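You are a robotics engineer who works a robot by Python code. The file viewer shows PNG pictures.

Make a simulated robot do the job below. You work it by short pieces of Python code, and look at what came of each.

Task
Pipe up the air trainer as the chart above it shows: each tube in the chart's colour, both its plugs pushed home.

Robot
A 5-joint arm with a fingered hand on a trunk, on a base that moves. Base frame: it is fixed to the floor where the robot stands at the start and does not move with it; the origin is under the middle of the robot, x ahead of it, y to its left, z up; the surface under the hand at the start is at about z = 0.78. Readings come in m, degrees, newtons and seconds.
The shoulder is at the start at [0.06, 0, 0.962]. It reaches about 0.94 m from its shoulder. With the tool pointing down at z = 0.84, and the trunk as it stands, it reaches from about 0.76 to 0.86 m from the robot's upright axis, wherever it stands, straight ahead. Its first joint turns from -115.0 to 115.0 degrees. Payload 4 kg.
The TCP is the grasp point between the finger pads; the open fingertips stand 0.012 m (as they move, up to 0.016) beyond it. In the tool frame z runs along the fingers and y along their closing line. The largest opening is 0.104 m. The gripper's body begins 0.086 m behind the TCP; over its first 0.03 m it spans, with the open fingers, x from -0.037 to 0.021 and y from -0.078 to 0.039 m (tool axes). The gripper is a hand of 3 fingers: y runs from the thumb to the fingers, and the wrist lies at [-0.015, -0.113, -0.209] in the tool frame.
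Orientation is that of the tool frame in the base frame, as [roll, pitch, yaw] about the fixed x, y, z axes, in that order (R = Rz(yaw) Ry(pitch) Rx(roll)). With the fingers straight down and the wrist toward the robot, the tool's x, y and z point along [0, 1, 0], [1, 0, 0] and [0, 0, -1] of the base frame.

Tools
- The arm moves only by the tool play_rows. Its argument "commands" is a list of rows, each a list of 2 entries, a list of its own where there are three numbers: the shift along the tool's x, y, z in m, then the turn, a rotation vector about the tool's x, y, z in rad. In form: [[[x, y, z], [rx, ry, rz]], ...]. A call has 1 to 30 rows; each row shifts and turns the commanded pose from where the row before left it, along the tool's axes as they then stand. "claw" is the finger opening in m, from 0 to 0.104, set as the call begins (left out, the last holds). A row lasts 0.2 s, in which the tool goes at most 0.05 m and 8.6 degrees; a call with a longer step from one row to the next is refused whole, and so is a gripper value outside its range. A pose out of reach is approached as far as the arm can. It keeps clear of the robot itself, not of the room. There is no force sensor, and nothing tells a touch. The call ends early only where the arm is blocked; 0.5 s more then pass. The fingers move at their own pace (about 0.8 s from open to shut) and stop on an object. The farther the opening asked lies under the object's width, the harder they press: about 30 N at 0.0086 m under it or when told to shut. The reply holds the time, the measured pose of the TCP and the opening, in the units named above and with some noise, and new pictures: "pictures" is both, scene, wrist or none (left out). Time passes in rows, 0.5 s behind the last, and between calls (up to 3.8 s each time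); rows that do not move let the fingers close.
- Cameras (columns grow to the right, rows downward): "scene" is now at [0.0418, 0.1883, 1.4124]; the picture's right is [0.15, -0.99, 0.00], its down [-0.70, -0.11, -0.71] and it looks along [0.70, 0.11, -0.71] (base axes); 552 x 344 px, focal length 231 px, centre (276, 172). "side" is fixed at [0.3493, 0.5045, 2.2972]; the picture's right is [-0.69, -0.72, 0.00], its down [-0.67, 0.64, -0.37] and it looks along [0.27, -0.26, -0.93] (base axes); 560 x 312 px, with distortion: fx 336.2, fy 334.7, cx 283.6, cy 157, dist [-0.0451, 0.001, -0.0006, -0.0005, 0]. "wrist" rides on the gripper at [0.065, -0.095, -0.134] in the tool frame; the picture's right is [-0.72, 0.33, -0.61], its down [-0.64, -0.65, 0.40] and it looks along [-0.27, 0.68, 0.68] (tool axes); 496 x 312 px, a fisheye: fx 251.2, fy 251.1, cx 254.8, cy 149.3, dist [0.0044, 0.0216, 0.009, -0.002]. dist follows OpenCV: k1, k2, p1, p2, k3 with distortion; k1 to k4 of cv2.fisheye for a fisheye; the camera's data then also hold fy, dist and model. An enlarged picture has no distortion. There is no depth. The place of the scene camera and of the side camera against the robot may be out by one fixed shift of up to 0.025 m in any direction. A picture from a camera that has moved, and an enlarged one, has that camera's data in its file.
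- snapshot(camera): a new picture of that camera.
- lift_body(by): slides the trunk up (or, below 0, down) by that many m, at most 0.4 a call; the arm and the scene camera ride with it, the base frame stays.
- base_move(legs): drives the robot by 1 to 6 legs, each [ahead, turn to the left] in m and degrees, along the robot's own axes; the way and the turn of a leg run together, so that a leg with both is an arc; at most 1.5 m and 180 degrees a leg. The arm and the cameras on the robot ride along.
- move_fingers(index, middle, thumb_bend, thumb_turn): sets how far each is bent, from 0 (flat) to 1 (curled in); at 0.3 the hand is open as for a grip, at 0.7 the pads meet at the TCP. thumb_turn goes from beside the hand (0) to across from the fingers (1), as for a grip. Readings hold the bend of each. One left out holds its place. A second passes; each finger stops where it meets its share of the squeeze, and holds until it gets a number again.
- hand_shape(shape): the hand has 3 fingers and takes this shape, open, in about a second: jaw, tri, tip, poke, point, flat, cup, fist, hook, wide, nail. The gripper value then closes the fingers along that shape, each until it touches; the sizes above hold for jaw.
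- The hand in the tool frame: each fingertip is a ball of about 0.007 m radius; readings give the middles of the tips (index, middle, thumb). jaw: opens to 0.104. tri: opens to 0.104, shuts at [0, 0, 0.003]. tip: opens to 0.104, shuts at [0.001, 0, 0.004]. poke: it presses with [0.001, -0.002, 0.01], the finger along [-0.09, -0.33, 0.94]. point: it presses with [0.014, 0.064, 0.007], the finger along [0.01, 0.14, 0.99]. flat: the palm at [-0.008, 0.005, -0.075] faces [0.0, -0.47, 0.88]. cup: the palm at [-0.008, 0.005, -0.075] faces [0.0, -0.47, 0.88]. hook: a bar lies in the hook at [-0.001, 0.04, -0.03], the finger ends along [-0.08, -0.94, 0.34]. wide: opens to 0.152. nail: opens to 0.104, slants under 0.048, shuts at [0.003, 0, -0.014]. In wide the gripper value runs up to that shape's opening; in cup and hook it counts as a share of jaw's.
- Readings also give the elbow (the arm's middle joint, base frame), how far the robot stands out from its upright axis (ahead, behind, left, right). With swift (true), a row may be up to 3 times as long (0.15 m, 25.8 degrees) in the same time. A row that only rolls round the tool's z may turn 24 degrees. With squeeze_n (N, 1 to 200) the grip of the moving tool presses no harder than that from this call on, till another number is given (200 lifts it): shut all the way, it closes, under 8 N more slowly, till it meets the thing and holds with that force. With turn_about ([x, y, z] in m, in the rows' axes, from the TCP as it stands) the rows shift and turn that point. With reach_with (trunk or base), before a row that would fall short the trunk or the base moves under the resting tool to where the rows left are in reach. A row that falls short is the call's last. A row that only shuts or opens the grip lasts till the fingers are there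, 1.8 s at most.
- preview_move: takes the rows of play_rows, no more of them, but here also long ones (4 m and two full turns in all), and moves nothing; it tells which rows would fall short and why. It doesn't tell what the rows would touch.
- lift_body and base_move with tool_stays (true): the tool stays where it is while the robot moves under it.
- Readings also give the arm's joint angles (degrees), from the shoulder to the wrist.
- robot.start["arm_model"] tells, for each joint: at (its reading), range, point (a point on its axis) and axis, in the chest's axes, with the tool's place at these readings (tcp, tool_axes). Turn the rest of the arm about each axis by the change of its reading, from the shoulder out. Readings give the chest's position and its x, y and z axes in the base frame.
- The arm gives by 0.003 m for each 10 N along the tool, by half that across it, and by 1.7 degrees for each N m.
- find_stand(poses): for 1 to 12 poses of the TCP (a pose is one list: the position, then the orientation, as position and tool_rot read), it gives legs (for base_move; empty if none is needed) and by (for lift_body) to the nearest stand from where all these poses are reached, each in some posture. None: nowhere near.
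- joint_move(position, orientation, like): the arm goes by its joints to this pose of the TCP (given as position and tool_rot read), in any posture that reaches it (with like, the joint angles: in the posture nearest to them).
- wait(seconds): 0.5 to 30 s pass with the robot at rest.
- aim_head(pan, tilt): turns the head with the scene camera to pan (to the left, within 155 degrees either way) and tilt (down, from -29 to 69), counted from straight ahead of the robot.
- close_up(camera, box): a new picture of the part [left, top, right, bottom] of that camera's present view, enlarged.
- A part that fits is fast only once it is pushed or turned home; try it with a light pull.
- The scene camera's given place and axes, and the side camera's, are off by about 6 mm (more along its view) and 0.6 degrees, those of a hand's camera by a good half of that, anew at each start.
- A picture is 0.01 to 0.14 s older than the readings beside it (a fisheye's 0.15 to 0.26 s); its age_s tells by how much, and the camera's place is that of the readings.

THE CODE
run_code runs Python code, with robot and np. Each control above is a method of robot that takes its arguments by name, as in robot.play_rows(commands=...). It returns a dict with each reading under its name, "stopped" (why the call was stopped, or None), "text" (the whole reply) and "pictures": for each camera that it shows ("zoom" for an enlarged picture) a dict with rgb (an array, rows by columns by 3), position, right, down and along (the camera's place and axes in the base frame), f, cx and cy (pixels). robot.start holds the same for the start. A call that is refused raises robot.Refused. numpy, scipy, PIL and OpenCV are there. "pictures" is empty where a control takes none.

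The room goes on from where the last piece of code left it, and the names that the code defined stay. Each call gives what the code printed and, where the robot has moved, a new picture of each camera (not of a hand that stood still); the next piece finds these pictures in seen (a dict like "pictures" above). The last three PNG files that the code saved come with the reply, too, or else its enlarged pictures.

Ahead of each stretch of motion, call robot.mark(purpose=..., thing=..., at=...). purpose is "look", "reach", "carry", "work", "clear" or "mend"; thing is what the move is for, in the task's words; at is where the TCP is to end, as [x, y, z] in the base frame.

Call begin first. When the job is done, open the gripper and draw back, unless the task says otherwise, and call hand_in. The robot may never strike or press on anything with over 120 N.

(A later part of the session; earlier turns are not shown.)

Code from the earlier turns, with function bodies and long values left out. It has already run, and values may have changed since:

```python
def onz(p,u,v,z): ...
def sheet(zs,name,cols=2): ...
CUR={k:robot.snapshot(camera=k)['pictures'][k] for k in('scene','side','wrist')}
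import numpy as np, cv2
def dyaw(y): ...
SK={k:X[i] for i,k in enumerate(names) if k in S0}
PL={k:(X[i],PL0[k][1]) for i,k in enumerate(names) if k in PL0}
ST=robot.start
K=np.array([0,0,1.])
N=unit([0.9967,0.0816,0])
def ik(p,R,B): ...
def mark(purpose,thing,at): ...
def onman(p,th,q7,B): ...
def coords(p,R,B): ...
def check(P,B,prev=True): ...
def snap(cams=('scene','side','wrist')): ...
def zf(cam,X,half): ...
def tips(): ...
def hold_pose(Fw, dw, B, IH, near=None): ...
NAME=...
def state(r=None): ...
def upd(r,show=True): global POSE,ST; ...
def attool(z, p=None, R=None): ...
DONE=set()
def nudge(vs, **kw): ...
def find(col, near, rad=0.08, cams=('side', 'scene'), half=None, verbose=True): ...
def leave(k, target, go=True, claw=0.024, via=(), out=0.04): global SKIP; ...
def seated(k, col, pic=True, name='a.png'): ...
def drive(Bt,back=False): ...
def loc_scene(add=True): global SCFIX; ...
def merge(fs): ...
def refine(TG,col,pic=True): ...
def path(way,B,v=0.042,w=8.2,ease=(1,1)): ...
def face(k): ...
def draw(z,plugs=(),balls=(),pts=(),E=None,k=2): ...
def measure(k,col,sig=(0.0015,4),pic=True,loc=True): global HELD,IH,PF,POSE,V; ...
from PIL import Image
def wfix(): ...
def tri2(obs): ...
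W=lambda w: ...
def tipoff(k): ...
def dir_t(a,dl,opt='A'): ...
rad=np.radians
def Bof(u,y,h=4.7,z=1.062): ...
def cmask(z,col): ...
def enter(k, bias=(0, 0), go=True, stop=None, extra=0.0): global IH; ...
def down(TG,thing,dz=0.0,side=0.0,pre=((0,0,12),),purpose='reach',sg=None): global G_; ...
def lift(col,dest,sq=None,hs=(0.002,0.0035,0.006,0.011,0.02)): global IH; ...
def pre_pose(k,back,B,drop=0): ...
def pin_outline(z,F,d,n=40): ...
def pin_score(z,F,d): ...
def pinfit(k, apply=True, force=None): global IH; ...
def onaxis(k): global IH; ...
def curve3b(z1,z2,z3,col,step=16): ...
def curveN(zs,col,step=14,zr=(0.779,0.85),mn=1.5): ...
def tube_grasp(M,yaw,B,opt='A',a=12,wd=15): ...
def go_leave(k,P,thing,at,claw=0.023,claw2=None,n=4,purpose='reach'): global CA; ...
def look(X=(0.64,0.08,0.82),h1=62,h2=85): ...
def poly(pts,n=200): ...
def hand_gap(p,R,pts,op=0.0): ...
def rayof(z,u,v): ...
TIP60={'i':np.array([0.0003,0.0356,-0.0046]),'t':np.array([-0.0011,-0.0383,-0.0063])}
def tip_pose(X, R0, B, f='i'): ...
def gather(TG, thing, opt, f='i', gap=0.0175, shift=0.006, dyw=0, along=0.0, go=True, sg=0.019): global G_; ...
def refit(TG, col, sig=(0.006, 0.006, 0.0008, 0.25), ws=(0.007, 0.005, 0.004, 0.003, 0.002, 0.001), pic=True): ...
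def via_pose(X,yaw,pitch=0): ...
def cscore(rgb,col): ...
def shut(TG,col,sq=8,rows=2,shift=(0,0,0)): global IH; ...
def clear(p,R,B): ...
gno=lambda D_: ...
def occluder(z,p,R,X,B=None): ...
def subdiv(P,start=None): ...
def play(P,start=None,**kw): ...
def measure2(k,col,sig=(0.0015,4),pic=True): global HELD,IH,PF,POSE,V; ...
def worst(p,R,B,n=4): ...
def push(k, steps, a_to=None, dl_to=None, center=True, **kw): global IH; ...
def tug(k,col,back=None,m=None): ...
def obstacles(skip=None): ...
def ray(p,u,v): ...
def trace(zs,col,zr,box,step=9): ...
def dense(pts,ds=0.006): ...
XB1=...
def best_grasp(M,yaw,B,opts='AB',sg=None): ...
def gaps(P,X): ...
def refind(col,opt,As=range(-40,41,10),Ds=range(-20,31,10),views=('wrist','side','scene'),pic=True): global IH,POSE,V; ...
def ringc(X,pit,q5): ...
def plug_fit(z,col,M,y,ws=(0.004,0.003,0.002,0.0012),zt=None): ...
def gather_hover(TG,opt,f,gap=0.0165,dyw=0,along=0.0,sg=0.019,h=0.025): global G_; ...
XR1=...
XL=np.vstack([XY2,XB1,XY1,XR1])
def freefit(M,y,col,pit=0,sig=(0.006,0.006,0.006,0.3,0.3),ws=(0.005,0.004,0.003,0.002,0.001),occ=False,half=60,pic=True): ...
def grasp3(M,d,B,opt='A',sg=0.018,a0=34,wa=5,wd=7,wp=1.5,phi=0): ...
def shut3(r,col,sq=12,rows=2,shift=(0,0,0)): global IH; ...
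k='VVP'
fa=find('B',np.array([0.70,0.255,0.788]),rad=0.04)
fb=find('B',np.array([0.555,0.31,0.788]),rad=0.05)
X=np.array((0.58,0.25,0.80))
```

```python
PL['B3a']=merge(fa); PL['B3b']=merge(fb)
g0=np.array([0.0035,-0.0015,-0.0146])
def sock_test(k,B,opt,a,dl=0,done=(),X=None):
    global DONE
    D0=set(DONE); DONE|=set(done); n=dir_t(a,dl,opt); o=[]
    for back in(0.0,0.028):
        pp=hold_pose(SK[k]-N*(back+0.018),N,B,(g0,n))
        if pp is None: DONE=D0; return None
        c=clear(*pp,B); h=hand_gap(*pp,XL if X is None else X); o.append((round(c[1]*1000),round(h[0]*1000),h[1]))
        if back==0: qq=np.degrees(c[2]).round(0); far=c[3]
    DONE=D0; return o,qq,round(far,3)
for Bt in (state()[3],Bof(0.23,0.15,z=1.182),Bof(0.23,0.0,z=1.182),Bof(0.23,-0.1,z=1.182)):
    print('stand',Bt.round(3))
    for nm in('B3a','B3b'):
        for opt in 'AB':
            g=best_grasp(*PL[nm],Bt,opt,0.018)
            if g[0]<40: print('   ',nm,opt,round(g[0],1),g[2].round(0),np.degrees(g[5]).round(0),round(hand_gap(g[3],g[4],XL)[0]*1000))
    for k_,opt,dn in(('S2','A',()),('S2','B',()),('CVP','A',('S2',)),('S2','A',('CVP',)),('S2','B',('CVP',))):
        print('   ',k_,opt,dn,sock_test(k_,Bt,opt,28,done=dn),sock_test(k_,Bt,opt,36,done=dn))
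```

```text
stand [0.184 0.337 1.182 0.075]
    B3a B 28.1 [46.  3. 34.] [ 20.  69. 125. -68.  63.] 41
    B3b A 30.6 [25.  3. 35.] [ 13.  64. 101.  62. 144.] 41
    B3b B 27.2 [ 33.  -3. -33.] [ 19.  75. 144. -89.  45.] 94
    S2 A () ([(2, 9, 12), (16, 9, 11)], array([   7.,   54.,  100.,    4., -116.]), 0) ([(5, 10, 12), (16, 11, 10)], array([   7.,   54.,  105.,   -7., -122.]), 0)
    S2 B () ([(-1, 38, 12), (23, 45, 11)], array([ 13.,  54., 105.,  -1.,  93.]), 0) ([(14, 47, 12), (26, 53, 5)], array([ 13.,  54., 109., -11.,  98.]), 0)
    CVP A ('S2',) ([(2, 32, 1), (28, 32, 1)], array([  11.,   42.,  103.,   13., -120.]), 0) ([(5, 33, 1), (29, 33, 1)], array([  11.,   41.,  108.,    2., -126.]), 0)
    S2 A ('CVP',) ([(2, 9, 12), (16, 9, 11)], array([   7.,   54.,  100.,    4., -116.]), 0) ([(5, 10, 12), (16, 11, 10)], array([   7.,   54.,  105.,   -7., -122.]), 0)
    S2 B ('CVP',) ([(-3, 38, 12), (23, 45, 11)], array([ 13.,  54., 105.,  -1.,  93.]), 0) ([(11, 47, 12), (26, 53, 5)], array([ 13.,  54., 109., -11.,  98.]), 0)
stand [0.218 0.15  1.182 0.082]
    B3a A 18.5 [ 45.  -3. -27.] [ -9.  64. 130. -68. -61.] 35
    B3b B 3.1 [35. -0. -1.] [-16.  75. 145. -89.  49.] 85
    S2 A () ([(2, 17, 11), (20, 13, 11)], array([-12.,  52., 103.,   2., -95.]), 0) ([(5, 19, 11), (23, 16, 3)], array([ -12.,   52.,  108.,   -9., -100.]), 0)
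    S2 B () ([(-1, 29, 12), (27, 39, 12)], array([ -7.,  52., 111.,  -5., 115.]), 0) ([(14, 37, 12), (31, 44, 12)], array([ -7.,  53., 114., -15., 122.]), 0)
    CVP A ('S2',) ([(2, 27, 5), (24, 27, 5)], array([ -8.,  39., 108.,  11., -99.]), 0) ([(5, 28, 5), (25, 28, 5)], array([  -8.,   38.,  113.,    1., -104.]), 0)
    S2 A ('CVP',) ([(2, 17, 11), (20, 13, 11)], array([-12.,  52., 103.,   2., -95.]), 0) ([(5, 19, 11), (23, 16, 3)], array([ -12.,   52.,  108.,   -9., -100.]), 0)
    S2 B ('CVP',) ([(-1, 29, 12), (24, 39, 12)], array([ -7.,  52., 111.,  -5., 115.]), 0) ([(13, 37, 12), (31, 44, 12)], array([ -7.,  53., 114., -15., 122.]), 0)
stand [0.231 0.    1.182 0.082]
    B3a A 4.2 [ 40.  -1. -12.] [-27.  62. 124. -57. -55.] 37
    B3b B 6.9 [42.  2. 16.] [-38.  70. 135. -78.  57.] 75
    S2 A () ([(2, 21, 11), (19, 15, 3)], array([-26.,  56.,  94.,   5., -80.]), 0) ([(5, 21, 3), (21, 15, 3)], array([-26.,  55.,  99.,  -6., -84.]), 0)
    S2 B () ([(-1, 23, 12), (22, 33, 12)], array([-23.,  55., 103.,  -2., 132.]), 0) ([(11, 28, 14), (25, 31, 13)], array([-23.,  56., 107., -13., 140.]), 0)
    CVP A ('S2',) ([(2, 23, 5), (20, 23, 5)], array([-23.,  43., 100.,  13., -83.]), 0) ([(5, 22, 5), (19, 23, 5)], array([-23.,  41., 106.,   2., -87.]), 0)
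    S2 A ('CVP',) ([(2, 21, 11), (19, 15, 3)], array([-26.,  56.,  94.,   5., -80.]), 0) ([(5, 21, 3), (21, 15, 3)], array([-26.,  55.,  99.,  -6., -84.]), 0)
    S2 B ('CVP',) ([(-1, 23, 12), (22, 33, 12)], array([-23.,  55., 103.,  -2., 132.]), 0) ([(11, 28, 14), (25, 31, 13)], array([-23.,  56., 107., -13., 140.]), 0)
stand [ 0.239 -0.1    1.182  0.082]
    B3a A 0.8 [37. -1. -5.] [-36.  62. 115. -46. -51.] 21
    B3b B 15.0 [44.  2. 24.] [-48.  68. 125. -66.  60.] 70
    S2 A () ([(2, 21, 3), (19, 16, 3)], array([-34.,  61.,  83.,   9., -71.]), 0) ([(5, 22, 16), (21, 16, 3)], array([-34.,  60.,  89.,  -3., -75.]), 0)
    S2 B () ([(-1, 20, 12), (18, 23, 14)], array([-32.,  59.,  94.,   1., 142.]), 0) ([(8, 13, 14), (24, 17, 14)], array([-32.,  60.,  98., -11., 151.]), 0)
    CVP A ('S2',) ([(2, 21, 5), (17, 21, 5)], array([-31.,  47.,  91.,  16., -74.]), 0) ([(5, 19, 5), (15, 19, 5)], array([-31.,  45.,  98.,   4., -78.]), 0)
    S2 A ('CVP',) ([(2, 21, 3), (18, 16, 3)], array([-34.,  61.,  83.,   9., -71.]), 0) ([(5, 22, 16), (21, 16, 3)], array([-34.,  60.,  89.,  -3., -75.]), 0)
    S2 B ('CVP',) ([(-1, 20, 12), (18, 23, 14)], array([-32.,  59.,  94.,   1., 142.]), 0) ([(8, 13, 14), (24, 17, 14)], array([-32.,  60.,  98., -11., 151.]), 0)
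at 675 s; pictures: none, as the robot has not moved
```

```python
for Bt in (state()[3],Bof(0.23,0.15,z=1.182),Bof(0.23,0.0,z=1.182),Bof(0.23,-0.1,z=1.182)):
    print('stand',Bt.round(3))
    for a in(28,36,45): print('   CVP B',a,sock_test('CVP',Bt,'B',a,done=('S2',)))
    for opt in 'AB':
        for a in(28,36,45): print('   CVB',opt,a,sock_test('CVB',Bt,opt,a,done=('S2','CVP')))
    for opt in 'AB': print('   CRB',opt,sock_test('CRB',Bt,opt,28,done=('S2','CVP','CVB')))
print(XR1[::3].round(3)); print(XB1[::3].round(3))
```

```text
stand [0.184 0.337 1.182 0.075]
   CVP B 28 ([(-5, -4, 3), (2, -7, 3)], array([ 17.,  41., 107.,   9.,  89.]), 0)
   CVP B 36 ([(-4, -3, 3), (5, -4, 3)], array([ 16.,  40., 112.,  -2.,  94.]), 0)
   CVP B 45 ([(0, 0, 3), (9, 1, 3)], array([ 16.,  41., 116., -13., 101.]), 0)
   CVB A 28 ([(0, 1, 7), (3, -11, 7)], array([  20.,   45.,   97.,   14., -130.]), 0)
   CVB A 36 ([(3, 2, 7), (6, -10, 7)], array([  20.,   44.,  103.,    3., -137.]), 0)
   CVB A 45 ([(4, 2, 4), (12, -9, 7)], array([  20.,   44.,  108.,   -9., -146.]), 0)
   CVB B 28 ([(-2, -7, 12), (16, -13, 7)], array([ 26.,  44., 100.,  11.,  79.]), 0)
   CVB B 36 ([(9, -9, 12), (15, -10, 7)], array([ 26.,  44., 105.,  -1.,  84.]), 0)
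   CVB B 45 ([(10, -13, 12), (13, -9, 7)], array([ 26.,  44., 110., -13.,  89.]), 0)
   CRB A ([(2, 49, 10), (30, 53, 10)], array([  10.,   31.,  103.,   24., -119.]), 0)
   CRB B ([(13, 38, 3), (41, 34, 3)], array([ 16.,  29., 108.,  20.,  90.]), 0)
stand [0.218 0.15  1.182 0.082]
   CVP B 28 ([(2, 0, 10), (6, 1, 3)], array([ -3.,  37., 116.,   5., 111.]), 0)
   CVP B 36 ([(5, -1, 10), (12, 6, 3)], array([ -3.,  37., 120.,  -5., 117.]), 0)
   CVP B 45 ([(6, 3, 4), (19, 12, 11)], array([ -4.,  38., 123., -16., 126.]), 0)
   CVB A 28 ([(-5, -3, 7), (-2, -17, 7)], array([   2.,   39.,  109.,   10., -110.]), 0)
   CVB A 36 ([(-3, -5, 7), (0, -18, 7)], array([   2.,   38.,  114.,    0., -116.]), 0)
   CVB A 45 ([(-2, -5, 7), (2, -15, 7)], array([   2.,   38.,  119.,  -11., -124.]), 0)
   CVB B 28 ([(6, -5, 7), (19, -17, 7)], array([  8.,  37., 115.,   5.,  99.]), 0)
   CVB B 36 ([(12, -5, 7), (22, -17, 7)], array([  8.,  37., 119.,  -5., 105.]), 0)
   CVB B 45 ([(14, -5, 7), (23, -15, 7)], array([  8.,  38., 123., -16., 112.]), 0)
   CRB A ([(2, 55, 10), (30, 59, 10)], array([ -9.,  28., 107.,  23., -98.]), 0)
   CRB B ([(13, 39, 10), (41, 34, 3)], array([ -4.,  25., 116.,  17., 112.]), 0)
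stand [0.231 0.    1.182 0.082]
   CVP B 28 ([(1, -6, 10), (12, 5, 11)], array([-19.,  40., 110.,   6., 129.]), 0)
   CVP B 36 ([(5, -2, 10), (19, 5, 11)], array([-20.,  40., 115.,  -5., 136.]), 0)
   CVP B 45 ([(1, -9, 4), (27, 3, 4)], array([-20.,  41., 118., -17., 146.]), 0)
   CVB A 28 ([(-7, -3, 7), (-4, -10, 7)], array([-13.,  40., 106.,  11., -93.]), 0)
   CVB A 36 ([(-6, -3, 7), (-3, -7, 7)], array([-13.,  38., 112.,   1., -98.]), 0)
   CVB A 45 ([(-7, -7, 12), (-3, -8, 9)], array([ -14.,   38.,  117.,  -10., -104.]), 0)
   CVB B 28 ([(7, -4, 7), (18, -9, 7)], array([ -9.,  38., 115.,   5., 117.]), 0)
   CVB B 36 ([(11, -3, 7), (26, -6, 7)], array([ -9.,  38., 119.,  -5., 124.]), 0)
   CVB B 45 ([(14, -2, 7), (30, -4, 7)], array([ -9.,  39., 122., -16., 133.]), 0)
   CRB A ([(2, 57, 3), (30, 59, 3)], array([-23.,  32.,  99.,  24., -83.]), 0)
   CRB B ([(13, 34, 4), (37, 36, 3)], array([-20.,  28., 110.,  18., 129.]), 0)
stand [ 0.239 -0.1    1.182  0.082]
   CVP B 28 ([(1, -8, 10), (16, 3, 11)], array([-29.,  44., 103.,   8., 139.]), 0)
   CVP B 36 ([(2, -3, 4), (20, -1, 4)], array([-29.,  44., 107.,  -4., 147.]), 0)
   CVP B 45 ([(2, -12, 4), (27, 0, 4)], array([-30.,  46., 111., -17., 158.]), 0)
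   CVB A 28 ([(-7, -4, 3), (-4, -5, 7)], array([-23.,  43., 100.,  13., -83.]), 0)
   CVB A 36 ([(-6, -9, 12), (-2, -5, 9)], array([-23.,  41., 106.,   2., -87.]), 0)
   CVB A 45 ([(-7, -14, 12), (-2, -5, 9)], array([-23.,  40., 112., -10., -93.]), 0)
   CVB B 28 ([(8, -1, 7), (19, -3, 7)], array([-19.,  40., 110.,   6., 129.]), 0)
   CVB B 36 ([(13, 2, 7), (27, 1, 7)], array([-20.,  40., 115.,  -5., 136.]), 0)
   CVB B 45 ([(14, 5, 7), (32, 5, 6)], array([-20.,  41., 118., -17., 146.]), 0)
   CRB A ([(2, 57, 3), (30, 60, 3)], array([-31.,  38.,  90.,  26., -74.]), 0)
   CRB B ([(13, 30, 4), (34, 34, 4)], array([-29.,  33., 103.,  19., 139.]), 0)
[[0.802 0.195 0.934]
 [0.784 0.188 0.933]
 [0.769 0.18  0.93 ]
 [0.754 0.171 0.926]
 [0.742 0.16  0.92 ]
 [0.73  0.148 0.912]
 [0.717 0.138 0.903]
 [0.704 0.129 0.893]
 [0.69  0.122 0.883]
 [0.677 0.121 0.873]
 [0.665 0.134 0.865]
 [0.668 0.147 0.871]
 [0.676 0.16  0.886]
 [0.684 0.165 0.902]
 [0.692 0.164 0.917]
 [0.7   0.161 0.934]
 [0.709 0.158 0.95 ]
 [0.72  0.155 0.964]
 [0.731 0.153 0.977]
 [0.743 0.15  0.989]
 [0.757 0.148 1.   ]
 [0.772 0.145 1.011]
 [0.788 0.143 1.02 ]
 [0.805 0.14  1.029]]
[[0.785 0.372 0.838]
 [0.768 0.366 0.836]
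 [0.751 0.361 0.835]
 [0.733 0.356 0.835]
 [0.716 0.351 0.836]
 [0.699 0.346 0.84 ]
 [0.682 0.345 0.845]
 [0.665 0.344 0.85 ]
 [0.647 0.344 0.852]
 [0.628 0.347 0.852]
 [0.612 0.352 0.853]
 [0.597 0.365 0.856]
 [0.597 0.382 0.857]
 [0.609 0.391 0.859]
 [0.628 0.391 0.862]
 [0.645 0.388 0.866]
 [0.661 0.382 0.872]
 [0.678 0.378 0.878]
 [0.694 0.373 0.885]
 [0.71  0.369 0.893]
 [0.725 0.367 0.901]
 [0.741 0.367 0.909]
 [0.757 0.366 0.918]
 [0.773 0.366 0.927]]
at 675 s; pictures: none, as the robot has not moved
```

```python
p,R,q,B=state(); BT=Bof(0.23,0.01,z=1.182)
ct=W([0.62,0.09,1.02,145,-85])
P=leave(k,ct,go=False,via=[W([0.76,0.02,1.0,155,-128])],out=0.042)
print(gaps(P,XL)); print([np.degrees(ik(*x,B)[0]).round(0) for x in P[::3]])
X=np.array((0.72,0.03,0.88)); zs=[zf('scene',X,60),zf('side',X,40),attool(zf('wrist',X,150))]
sheet([draw(z,k=1) for z in zs],'a.png',3)
```

```text
rows 12 min table 0.118 panel 0.004 far 0.000 qmin [  30.   13.   82.   -3. -143.] qmax [ 35.  52. 135.  23. -85.]
every row is in reach
[33, 22, 13, 28, 35, 43, 51, 53, 56, 63, 72, 78]
[array([  30.,   52.,   82.,   23., -143.]), array([  31.,   39.,   98.,   20., -136.]), array([  34.,   29.,  110.,   14., -116.]), array([ 35.,  18., 127.,   2., -94.])]
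at 675 s; pictures: scene, wrist, side, a.png
```

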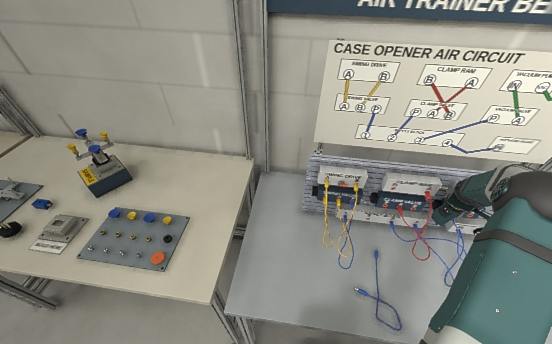

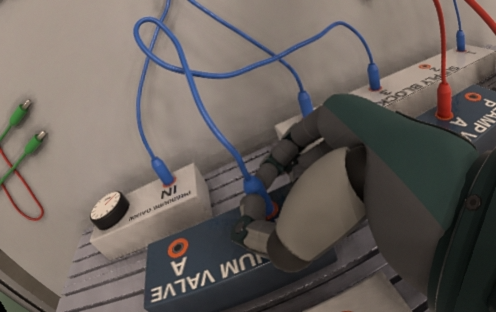

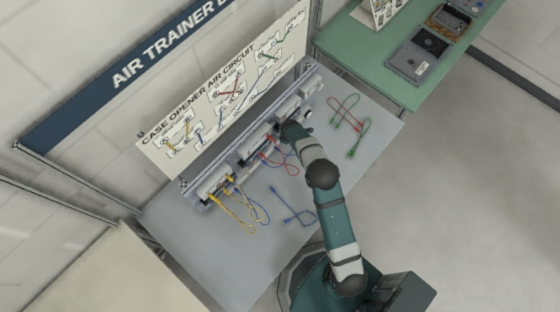

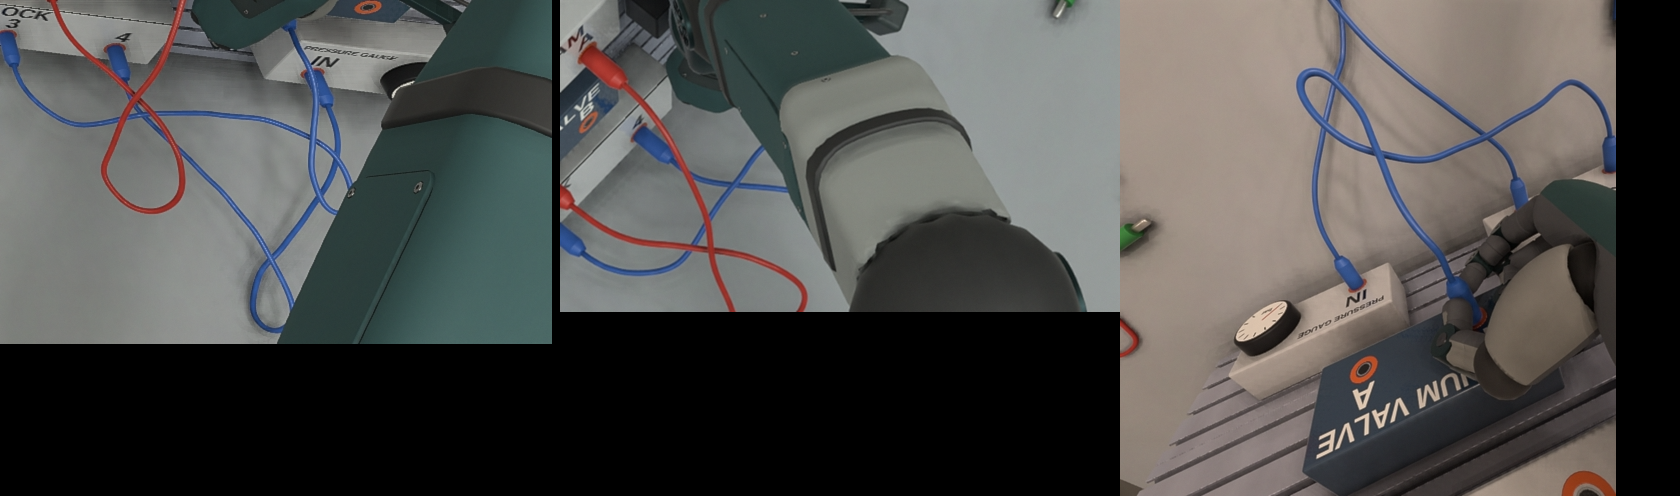

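```python
mark('clear','plug in socket '+NAME[k],ct[:3]); play(P,start=P[0],claw=0.023,squeeze_n=12)
seated(k,'B'); SCL={c:CUR[c] for c in('scene','side')}; X=np.array((0.72,0.03,0.88)); ZL=zf('scene',X,70)
g=best_grasp(*PL['B3a'],BT,'A',0.018); mark('reach','long end of the last blue tube',g[3])
drive(BT); loc_scene(); snap(); print(ST.get('head'),[k_ for k_ in ST if k_ not in('pictures','text')])
X=np.array((0.65,0.05,0.82)); sheet([draw(zf('side',X,85),k=2)],'b.png',1); sheet([draw(zf('scene',X,120),k=2)],'c.png',1)
```

```text
t 678.1 p [0.6155 0.0922 1.0189] q [ 34.  12. 136.  -3. -85.] sep 38.9 give mm [-0.8  0.5 -0.9]
  seated VVP [('side', [-0.5, -0.5], 73), ('scene', [-0.3, -0.6], 70)]
legs [[0.0, -86.072], [0.329, 0.0], [0.0, 86.534]]
t 687.4 stop None p [ 0.6457 -0.2528  1.0193] w 0.0238 q [ 33.6  12.4 136.1  -3.4 -85. ] tips [0.0023, 0.0186, -0.0136] [0.0038, -0.0202, -0.0149] bend [0.71, 0.93, 0.5, 1.0]
base [0.222, 0.0097, 1.3] [0.2253, 0.0123, 1.182] 1.4096146735357185
  scene fix [-0.   0.1  0.1  0.1  0.1  0.2] 8 rms 0.17
None ['stopped', 'clock', 'position', 'tool_rot', 'grip_width', 'shape', 'bend', 'fingertips', 'joint angles', 'elbow', 'trunk travel left (down, up)', 'robot x, y, heading', 'stands out', 'chest position', 'chest axes', 'head pan, tilt']
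at 687 s; pictures: scene, wrist, side, b.png, c.png
```

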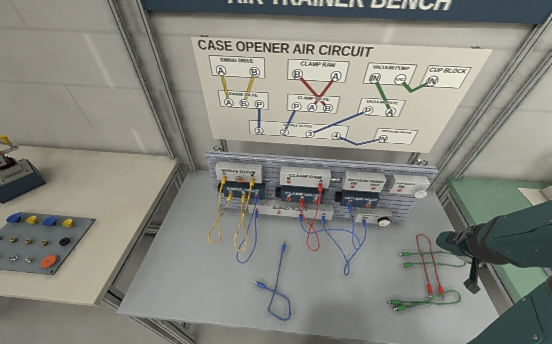

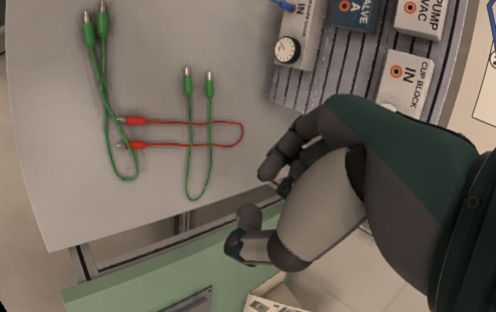

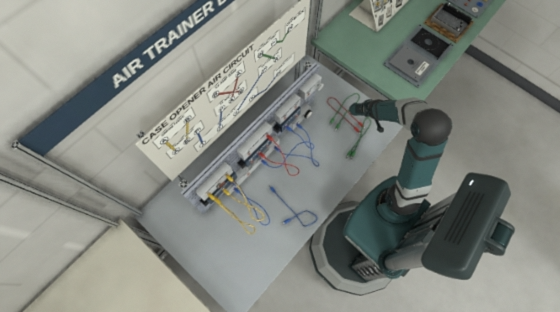

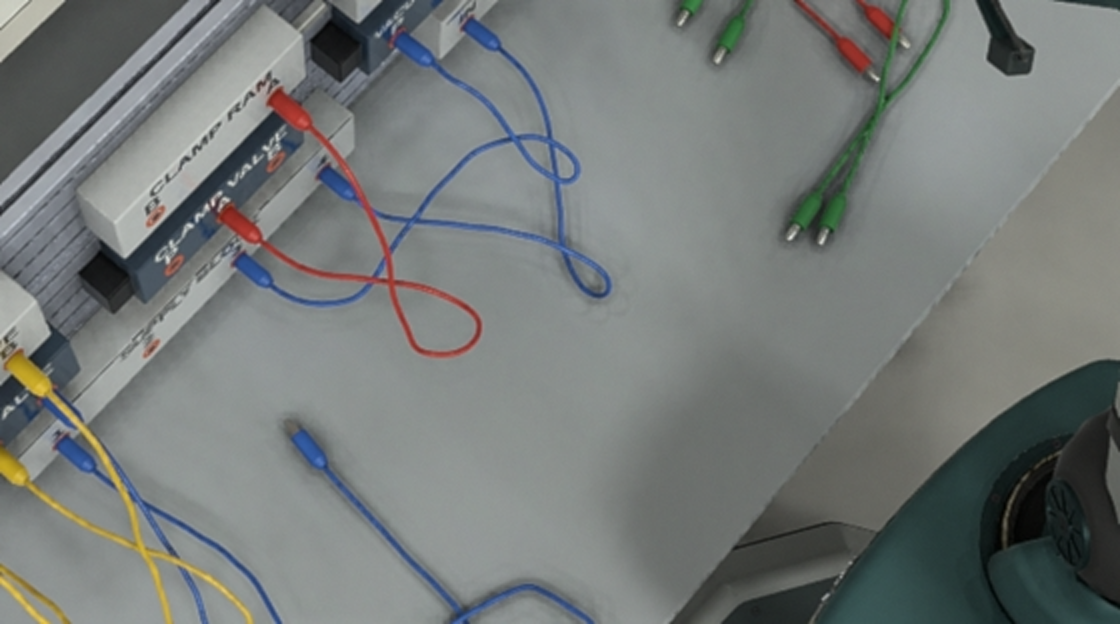

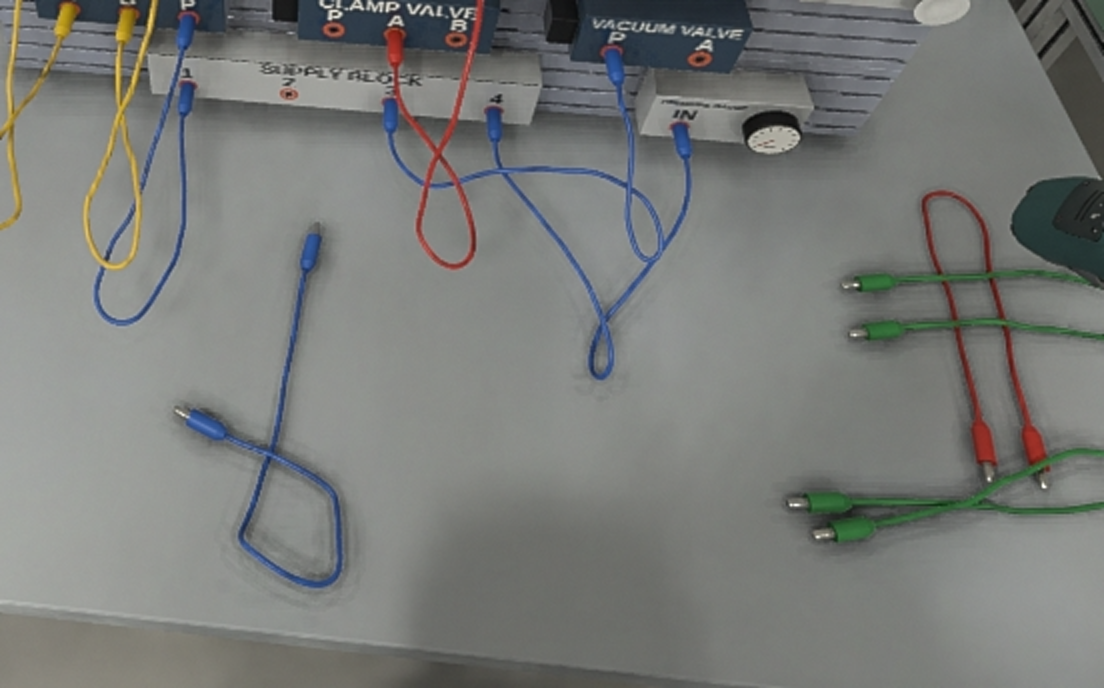

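```python
B=state()[3]
for nm,col,near in(('G1a','G',(0.569,-0.162)),('G1b','G',(0.5835,-0.149)),('G2a','G',(0.722,-0.217)),('G2b','G',(0.763,-0.2195)),('R2l','R',(0.646,-0.271)),('R2r','R',(0.649,-0.307))):
    print(nm); fs=find(col,np.r_[near,0.788],rad=0.016,cams=('side','scene','wrist'))
X=np.array((0.67,-0.29,0.79)); ZW=attool(zf('wrist',X,125)); ZS=zf('side',X,55); ZC=zf('scene',X,70)
sheet([draw(ZW,k=2)],'a.png',1); sheet([draw(ZS,k=2)],'b.png',1)
r=robot.close_up(camera='scene',box=[185,30,495,165]); Image.fromarray(cv2.resize(r['pictures']['zoom']['rgb'],None,fx=2,fy=2,interpolation=cv2.INTER_CUBIC)).save('c.png')
X=np.array((0.74,0.06,0.85)); cb=curveN([zf('side',X,50),zf('scene',X,70),ZL],'B',zr=(0.78,0.95)); print(cb.round(3))
```

```text
G1a
  found G side [ 0.5689 -0.162   0.788 ] yaw 108.7 good edges 95
  found G scene [ 0.5692 -0.1626  0.788 ] yaw 108.6 good edges 90
  found G wrist [ 0.5712 -0.1618  0.788 ] yaw 109.2 good edges 95
G1b
  found G side [ 0.5835 -0.149   0.788 ] yaw 100.9 good edges 97
  found G scene [ 0.5838 -0.1487  0.788 ] yaw 102.0 good edges 71
  found G wrist [ 0.5856 -0.1484  0.788 ] yaw 101.4 good edges 95
G2a
  found G side [ 0.7222 -0.2169  0.788 ] yaw 106.8 good edges 99
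  found G scene [ 0.7226 -0.2172  0.788 ] yaw 107.6 good edges 102
  found G wrist [ 0.7249 -0.2157  0.788 ] yaw 108.1 good edges 97
G2b
  found G side [ 0.7635 -0.2197  0.788 ] yaw 105.2 good edges 99
  found G scene [ 0.7635 -0.22    0.788 ] yaw 105.8 good edges 102
  found G wrist [ 0.766  -0.2184  0.788 ] yaw 106.4 good edges 97
R2l
  found R side [ 0.6463 -0.2706  0.788 ] yaw 174.9 good edges 95
  found R scene [ 0.6464 -0.2711  0.788 ] yaw 174.6 good edges 96
  found R wrist [ 0.6454 -0.2698  0.788 ] yaw -4.7 good edges 47
R2r
  found R side [ 0.6486 -0.3071  0.788 ] yaw 177.1 good edges 76
  found R scene [ 0.6489 -0.3077  0.788 ] yaw 177.1 good edges 75
  found R wrist [ 0.6524 -0.3066  0.788 ] yaw 176.7 good edges 60
[[0.828 0.191 0.838]
 [0.815 0.191 0.84 ]
 [0.801 0.191 0.846]
 [0.828 0.103 0.841]
 [0.815 0.103 0.844]
 [0.843 0.018 0.928]
 [0.757 0.097 0.876]
 [0.828 0.022 0.936]
 [0.814 0.021 0.941]
 [0.685 0.004 0.787]]
at 687 s; pictures: a.png, b.png, c.png
```

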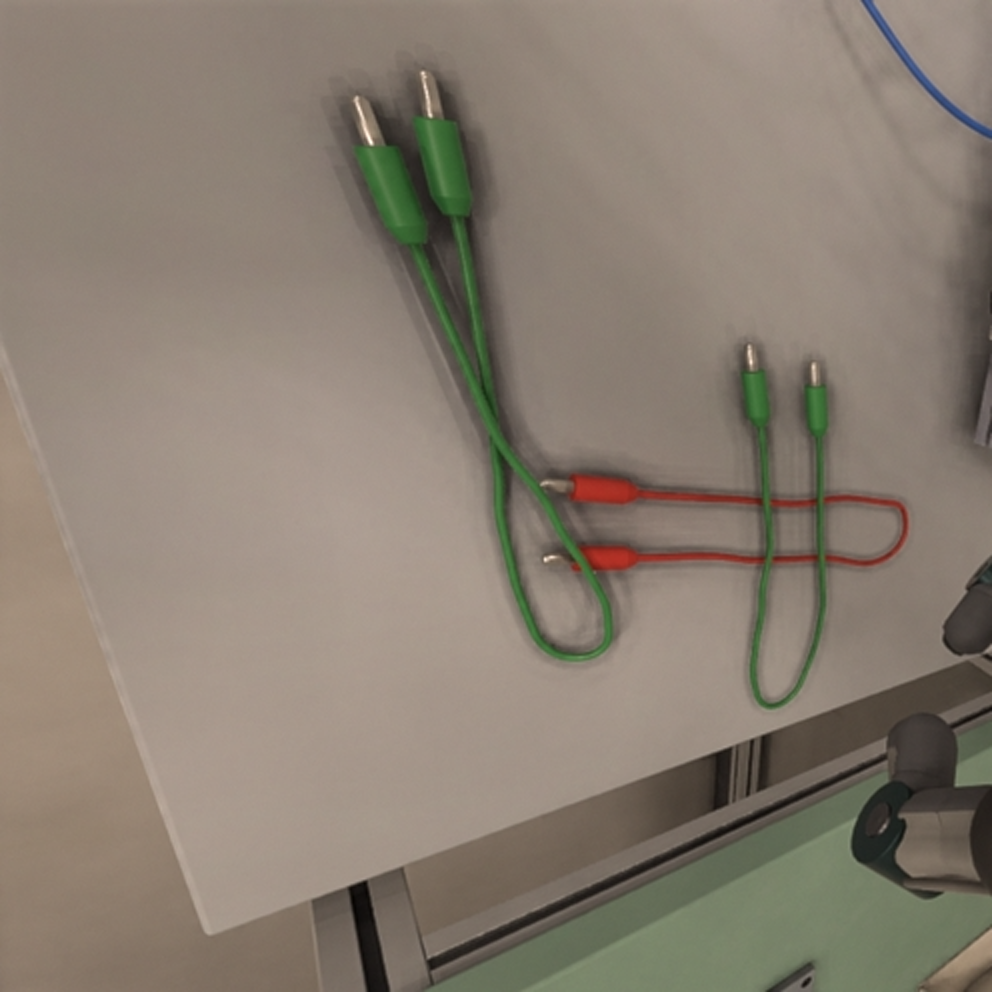

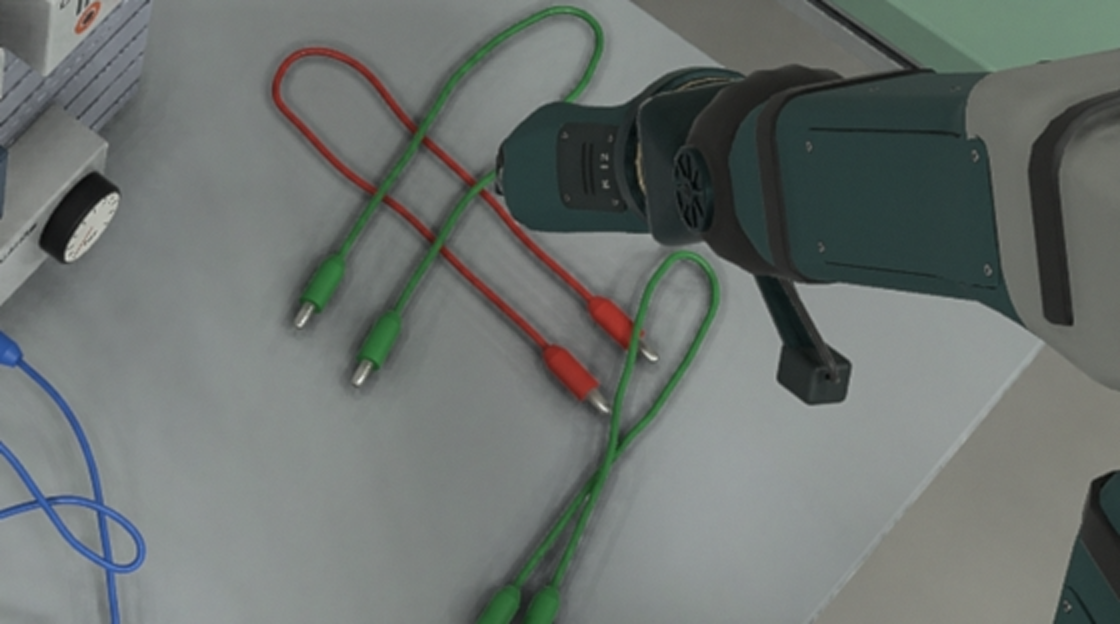

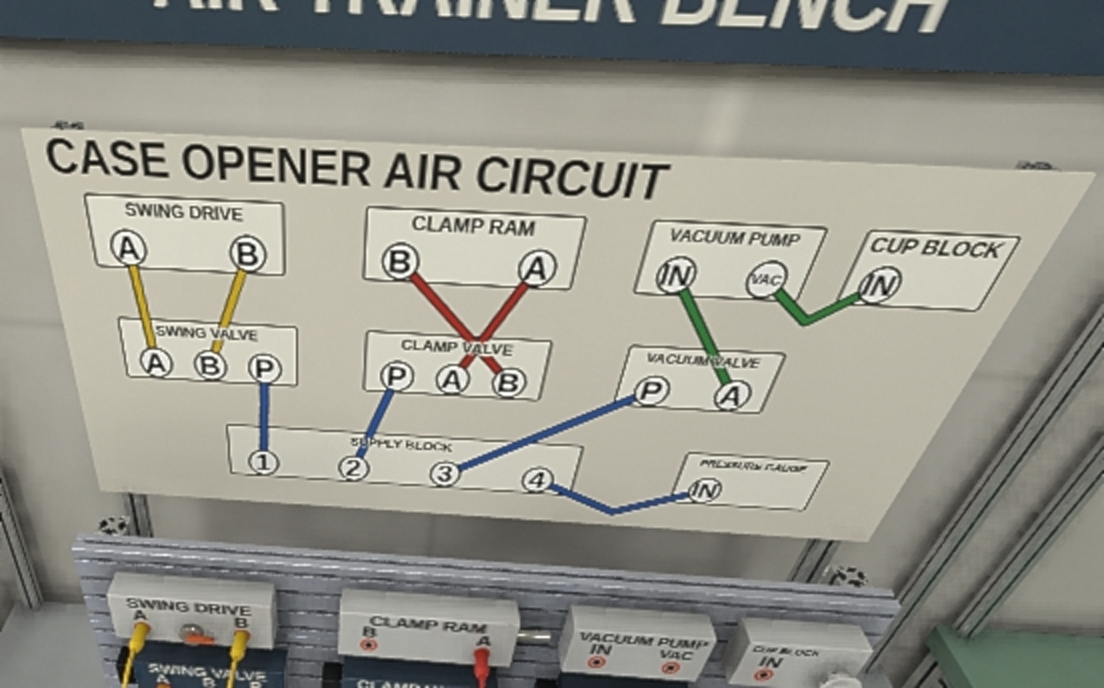

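```python
def px3(z,pts,zz=0.785,k=2): return np.array([onz(z,u/k,v/k,zz if np.isscalar(zz) else zz[i]) for i,(u,v) in enumerate(pts)])
XG1=dense(px3(ZW,[(415,245),(455,340),(500,445),(545,500),(585,570),(608,620),(575,658),(530,630),(500,520),(492,420),(475,330),(458,218)],[.788,.787,.790,.797,.798,.794,.788,.785,.785,.785,.786,.788]))
XG2=dense(px3(ZW,[(763,428),(767,500),(768,560),(755,650),(770,706),(805,670),(822,600),(820,500),(819,438)],[.788,.789,.789,.785,.785,.785,.788,.789,.788]))
XR2=dense(px3(ZW,[(638,493),(760,500),(860,497),(905,520),(880,560),(800,560),(700,557),(638,558)],[.788,.785,.785,.785,.785,.785,.785,.788]))
print(XG1[::8].round(3),XG2[::8].round(3),XR2[::8].round(3),[len(x)*0.006 for x in(XG1,XG2,XR2)])
PL.update(G1a=(np.array([0.569,-0.1623,0.788]),rad(108.7)),G1b=(np.array([0.5836,-0.1489,0.788]),rad(101.2)),G2a=(np.array([0.7224,-0.217,0.788]),rad(107.3)),G2b=(np.array([0.7635,-0.2198,0.788]),rad(105.6)),R2l=(np.array([0.6463,-0.2708,0.788]),rad(174.8)),R2r=(np.array([0.6487,-0.3074,0.788]),rad(177.1)))
X=np.array((0.72,0.05,0.84)); Zs=zf('side',X,42); Zc=zf('scene',X,62); sheet([draw(Zs,k=2)],'a.png',1); sheet([draw(Zc,k=2)],'b.png',1)
for k_,dn in(('VVA',()),('VPI',('VVA',)),('VPV',('VVA','VPI')),('CUP',('VVA','VPI','VPV')),('VPV',('VVA','VPI','CUP'))):
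    for opt in 'AB': print(k_,opt,dn,sock_test(k_,B,opt,26,done=dn),sock_test(k_,B,opt,35,done=dn))
for a0 in(-40,-30,-20):
    g=grasp3(PL['G2a'][0],dyaw(PL['G2a'][1]),B,'B',a0=a0); print(g[2].round(1),g[3].round(3),np.degrees(g[5]).round(0),np.round(clear(g[3],g[4],B)[:2],3))
```

```text
[[ 0.575 -0.175  0.788]
 [ 0.592 -0.22   0.787]
 [ 0.613 -0.262  0.795]
 [ 0.636 -0.304  0.798]
 [ 0.65  -0.349  0.792]
 [ 0.618 -0.342  0.785]
 [ 0.606 -0.295  0.785]
 [ 0.602 -0.247  0.785]
 [ 0.594 -0.199  0.786]] [[ 0.73  -0.23   0.788]
 [ 0.741 -0.277  0.789]
 [ 0.748 -0.325  0.789]
 [ 0.75  -0.373  0.785]
 [ 0.765 -0.424  0.785]
 [ 0.796 -0.402  0.785]
 [ 0.796 -0.354  0.788]
 [ 0.789 -0.307  0.789]
 [ 0.776 -0.26   0.789]] [[ 0.664 -0.27   0.788]
 [ 0.712 -0.274  0.785]
 [ 0.76  -0.274  0.785]
 [ 0.808 -0.272  0.785]
 [ 0.859 -0.285  0.785]
 [ 0.843 -0.321  0.785]
 [ 0.795 -0.317  0.785]
 [ 0.746 -0.313  0.785]
 [ 0.698 -0.309  0.785]] [0.426, 0.41400000000000003, 0.42]
VVA A () ([(1, 111, 11), (7, 113, 11)], array([   4.,   40.,  106.,   13., -115.]), 0) ([(0, 114, 11), (7, 116, 11)], array([   4.,   39.,  112.,    2., -121.]), 0)
VVA B () ([(10, 163, 6), (29, 165, 6)], array([ 11.,  39., 111.,   9.,  91.]), 0) ([(14, 162, 6), (36, 165, 6)], array([ 10.,  38., 116.,  -3.,  97.]), 0)
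VPI A ('VVA',) ([(1, 36, 10), (29, 42, 10)], array([  -4.,   28.,  106.,   25., -106.]), 0) ([(4, 35, 10), (32, 44, 10)], array([  -4.,   26.,  113.,   14., -112.]), 0)
VPI B ('VVA',) ([(13, 77, 5), (41, 78, 5)], array([  2.,  25., 113.,  20., 101.]), 0) ([(14, 77, 5), (42, 79, 5)], array([  2.,  24., 119.,  10., 107.]), 0)
VPV A ('VVA', 'VPI') ([(1, 100, 10), (7, 103, 10)], array([   3.,   29.,  106.,   25., -113.]), 0) ([(1, 100, 10), (8, 105, 10)], array([   3.,   27.,  112.,   14., -120.]), 0)
VPV B ('VVA', 'VPI') ([(13, 143, 5), (36, 144, 5)], array([ 10.,  27., 111.,  21.,  93.]), 0) ([(14, 143, 5), (36, 144, 5)], array([  9.,  25., 117.,  10.,  99.]), 0)
CUP A ('VVA', 'VPI', 'VPV') ([(1, 184, 11), (10, 186, 10)], array([  12.,   31.,  102.,   25., -123.]), 0) ([(4, 183, 11), (11, 187, 10)], array([  12.,   29.,  109.,   14., -130.]), 0)
CUP B ('VVA', 'VPI', 'VPV') ([(-12, 228, 5), (12, 228, 5)], array([ 18.,  29., 107.,  22.,  83.]), 0) ([(-8, 227, 5), (12, 228, 5)], array([ 18.,  28., 113.,  10.,  88.]), 0)
VPV A ('VVA', 'VPI', 'CUP') ([(1, 100, 10), (7, 103, 10)], array([   3.,   29.,  106.,   25., -113.]), 0) ([(1, 100, 10), (8, 105, 10)], array([   3.,   27.,  112.,   14., -120.]), 0)
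VPV B ('VVA', 'VPI', 'CUP') ([(13, 143, 5), (19, 144, 5)], array([ 10.,  27., 111.,  21.,  93.]), 0) ([(14, 143, 5), (23, 144, 5)], array([  9.,  25., 117.,  10.,  99.]), 0)
[-40.9   0.1  -3. ] [ 0.726 -0.231  0.779] [ 28.  63. 121. -56. -55.] [0.003 0.085]
[-33.3   0.2  -8.3] [ 0.725 -0.23   0.778] [ 29.  61. 120. -48. -48.] [0.003 0.082]
[-26.8   0.4 -13.9] [ 0.724 -0.229  0.777] [ 29.  59. 118. -42. -40.] [0.003 0.08 ]
at 687 s; pictures: a.png, b.png
```

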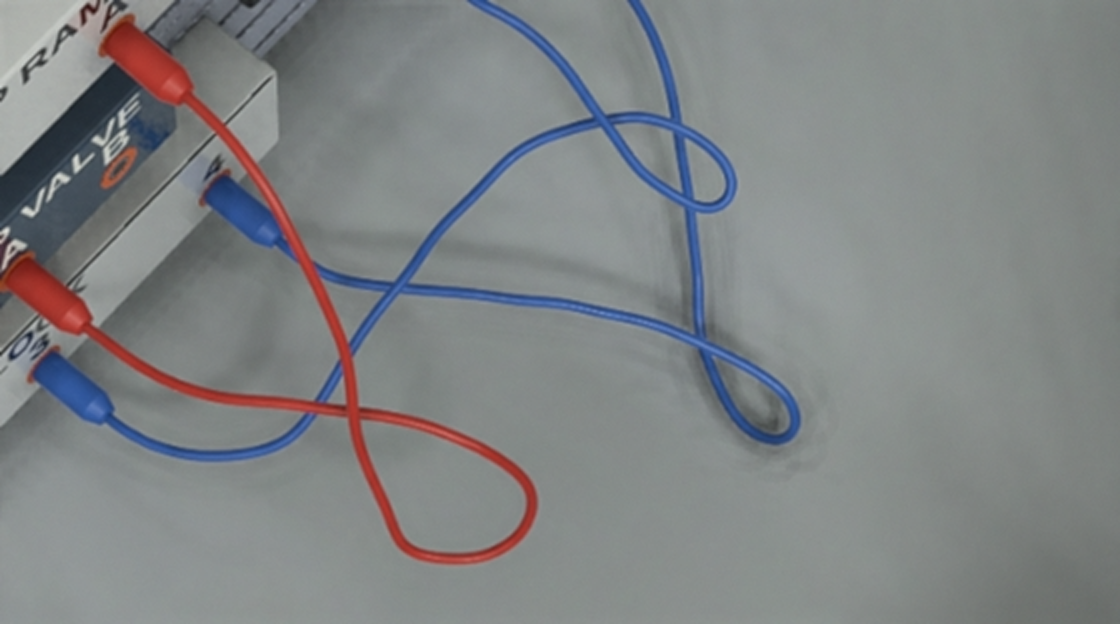

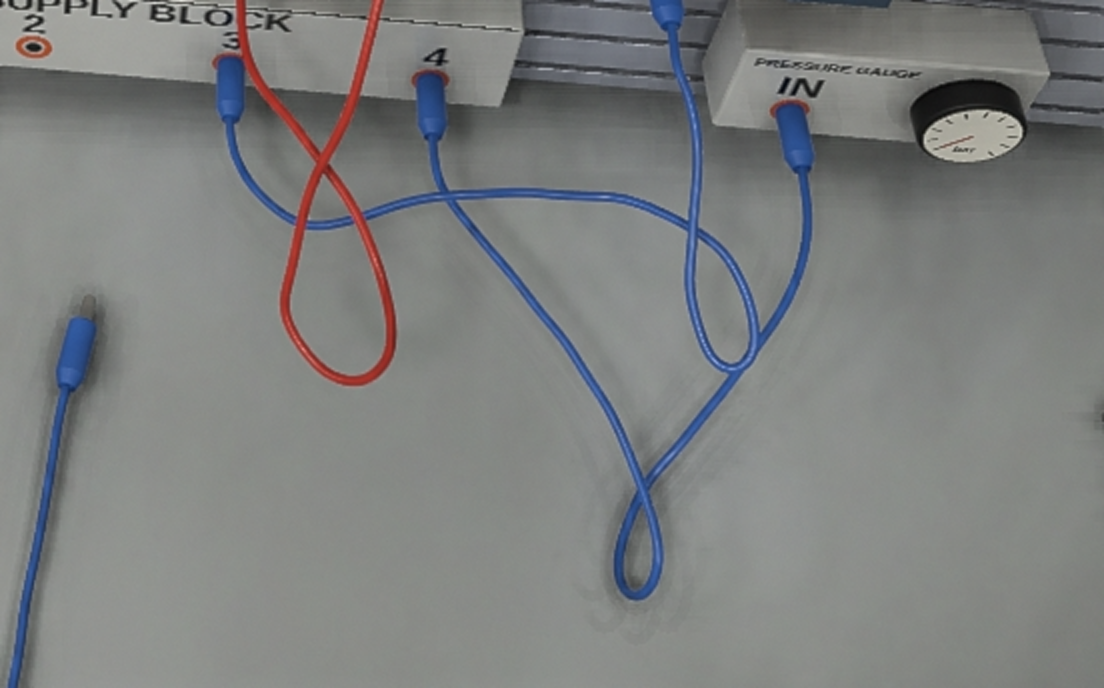

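```python
pr=[((215,455),(255,190)),((290,437),(315,226)),((400,285),(470,195)),((525,148),(620,200)),((680,125),(735,265)),((733,180),(755,340)),((705,208),(725,368)),((640,165),(692,290)),((540,45),(695,130))]
pts=[SK['S3']-N*.032]
for a,b in pr:
    X_,e=tri2([(Zs,a[0]/2,a[1]/2),(Zc,b[0]/2,b[1]/2)]); pts.append(X_); print(X_.round(3),e)
pts.append(SK['VVP']-N*.032); XB2=dense(pts); print(len(XB2)*.006)
def gather3(TG,opt,f,a0,gap=0.0168,shift=0.01,dyw=0,along=0.0,sg=0.018):
    B=state()[3]; M,y=TG; d=dyaw(y); s=np.cross(K,d)*(1 if (opt=='A')==(f=='i') else -1)
    g=grasp3(M-s*0.025+d*along,dyaw(y+rad(dyw)),B,opt,sg,a0=a0)
    X0=M+d*(0.015-sg+along)+s*gap+K*0.002; g0=tip_pose(X0,g[4],B,f); cg=coords(*g0,B); zt=g0[1][:,2]
    e=[cg+np.r_[zt*0.0088*a-s*shift*b,0,0] for a,b in((0.7,0.5),(1,1))]; P2=[(x[:3],onman(x[:3],x[3],x[4],B)) for x in e]
    print('  grasp',opt,g[2].round(1),'tips',(g0[0]+g0[1]@TIP60['i']).round(4),(g0[0]+g0[1]@TIP60['t']).round(4)); return cg,P2
TG=PL['G2a']; cg,P2=gather3(TG,'B','i',-37,along=-0.004,shift=0.012)
p,R,q,B=state(); ch=cg+[0,0,0.027,0,0]; P=path([coords(p,R,B),ch],B); ok=check(P,B)
if ok:
    mark('reach','near plug of the far green tube',ch[:3]); play(P,claw=0.06); TG=refine(TG,'G'); print(TG[0],np.degrees(TG[1]))
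```

```text
[0.762 0.176 0.85 ] [array([-0.3,  1. ]), array([ 0.8, -0.4])]
[0.751 0.15  0.847] [array([ 0.3, -1. ]), array([-0.8,  0.4])]
[0.756 0.092 0.879] [array([ 0.9, -2. ]), array([-1.8,  0.6])]
[0.758 0.032 0.892] [array([-0.8,  1.5]), array([ 1.4, -0.4])]
[ 0.721 -0.004  0.917] [array([-0.6,  1. ]), array([ 1.1, -0.2])]
[ 0.699 -0.011  0.901] [array([ 1.5, -2.4]), array([-2.6,  0.5])]
[ 0.708 -0.011  0.861] [array([ 1.2, -2.1]), array([-2.2,  0.5])]
[0.73  0.003 0.88 ] [array([-0.4,  0.7]), array([ 0.7, -0.2])]
[0.773 0.011 0.925] [array([ 0.3, -0.5]), array([-0.5,  0.1])]
0.468
  grasp B [-39.2   0.2  -6.5] tips [ 0.7405 -0.2187  0.79  ] [ 0.6681 -0.2333  0.7915]
rows 7 min table 0.037 panel 0.099 far 0.000 qmin [ 29.  16. 127. -54. -82.] qmax [ 33.  56. 137.  -8. -52.]
every row is in reach
  t 689.4 p [ 0.7058 -0.2289  0.8138] q [ 29.  56. 127. -54. -52.] sep 74.5 give mm [-0.4 -0.1  0.6]
  refine mm [ 0.8  0.7 -0.2] deg 0.9 edges 101 res 0.55
[ 0.7232 -0.2163  0.7878] 108.17459935553157
at 689 s; pictures: scene, wrist, side, a.png
```

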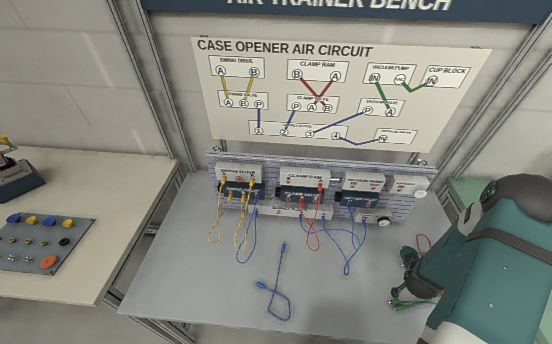

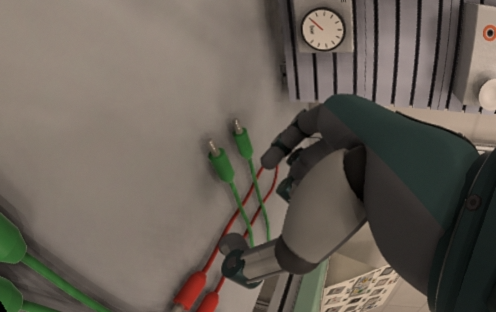

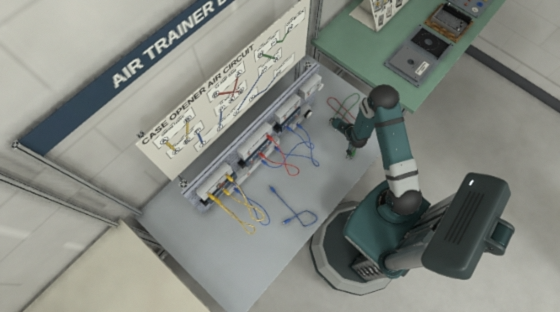

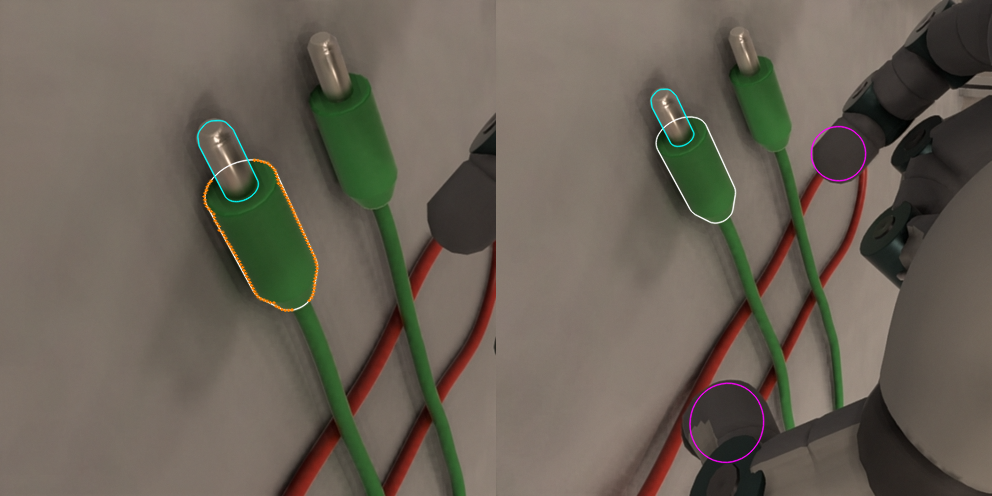

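```python
cg,P2=gather3(TG,'B','i',-37,along=-0.004,shift=0.012); p,R,q,B=state()
P=path([coords(p,R,B),cg+[0,0,0.012,0,0],cg],B,v=0.016)
if check(P+P2,B):
    mark('reach','near plug of the far green tube',P2[-1][0]); play(P); play(P2,start=P[-1],claw=0.023,squeeze_n=12)
    upd(robot.wait(seconds=0.5),show=False); snap(); T=tips(); M,y=TG; d=dyaw(y); s=np.cross(K,d); M2=T[0]+s*0.0134+d*0.007; M2[2]=0.788
    r1=freefit(M2,y,'G',0,sig=(0.006,0.006,0.002,0.3,0.1),ws=(0.007,0.005,0.004,0.003,0.002,0.001),occ=True); r1=freefit(r1[0],r1[1],'G',r1[2],sig=(0.006,0.006,0.002,0.3,0.1),occ=True)
```

```text
grasp B [-39.4   0.2  -7.1] tips [ 0.7413 -0.2177  0.7898] [ 0.6689 -0.2326  0.7913]
rows 6 min table 0.003 panel 0.098 far 0.000 qmin [ 29.  57. 124. -58. -52.] qmax [ 30.  62. 127. -55. -52.]
every row is in reach
  t 690.5 p [ 0.7066 -0.2266  0.7854] q [ 29.  61. 124. -56. -52.] sep 74.5 give mm [-0.4  1.3 -0.6]
  t 691.4 p [ 0.6972 -0.2378  0.7785] q [ 30.  62. 124. -57. -53.] sep 40.0 give mm [ 0.2 -0.8 -0.6]
  free [ 0.6964 -0.2242  0.7879] yaw 116.5 pitch 0.3 edges 91 res 0.38 tips [[-5.7, -13.6, 0.4], [4.3, 20.3, 1.7]]
  free [ 0.6969 -0.2246  0.7876] yaw 116.2 pitch 0.2 edges 95 res 0.40 tips [[-5.0, -13.3, 0.7], [4.8, 20.6, 2.0]]
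at 692 s; pictures: scene, wrist, side, a.png
```

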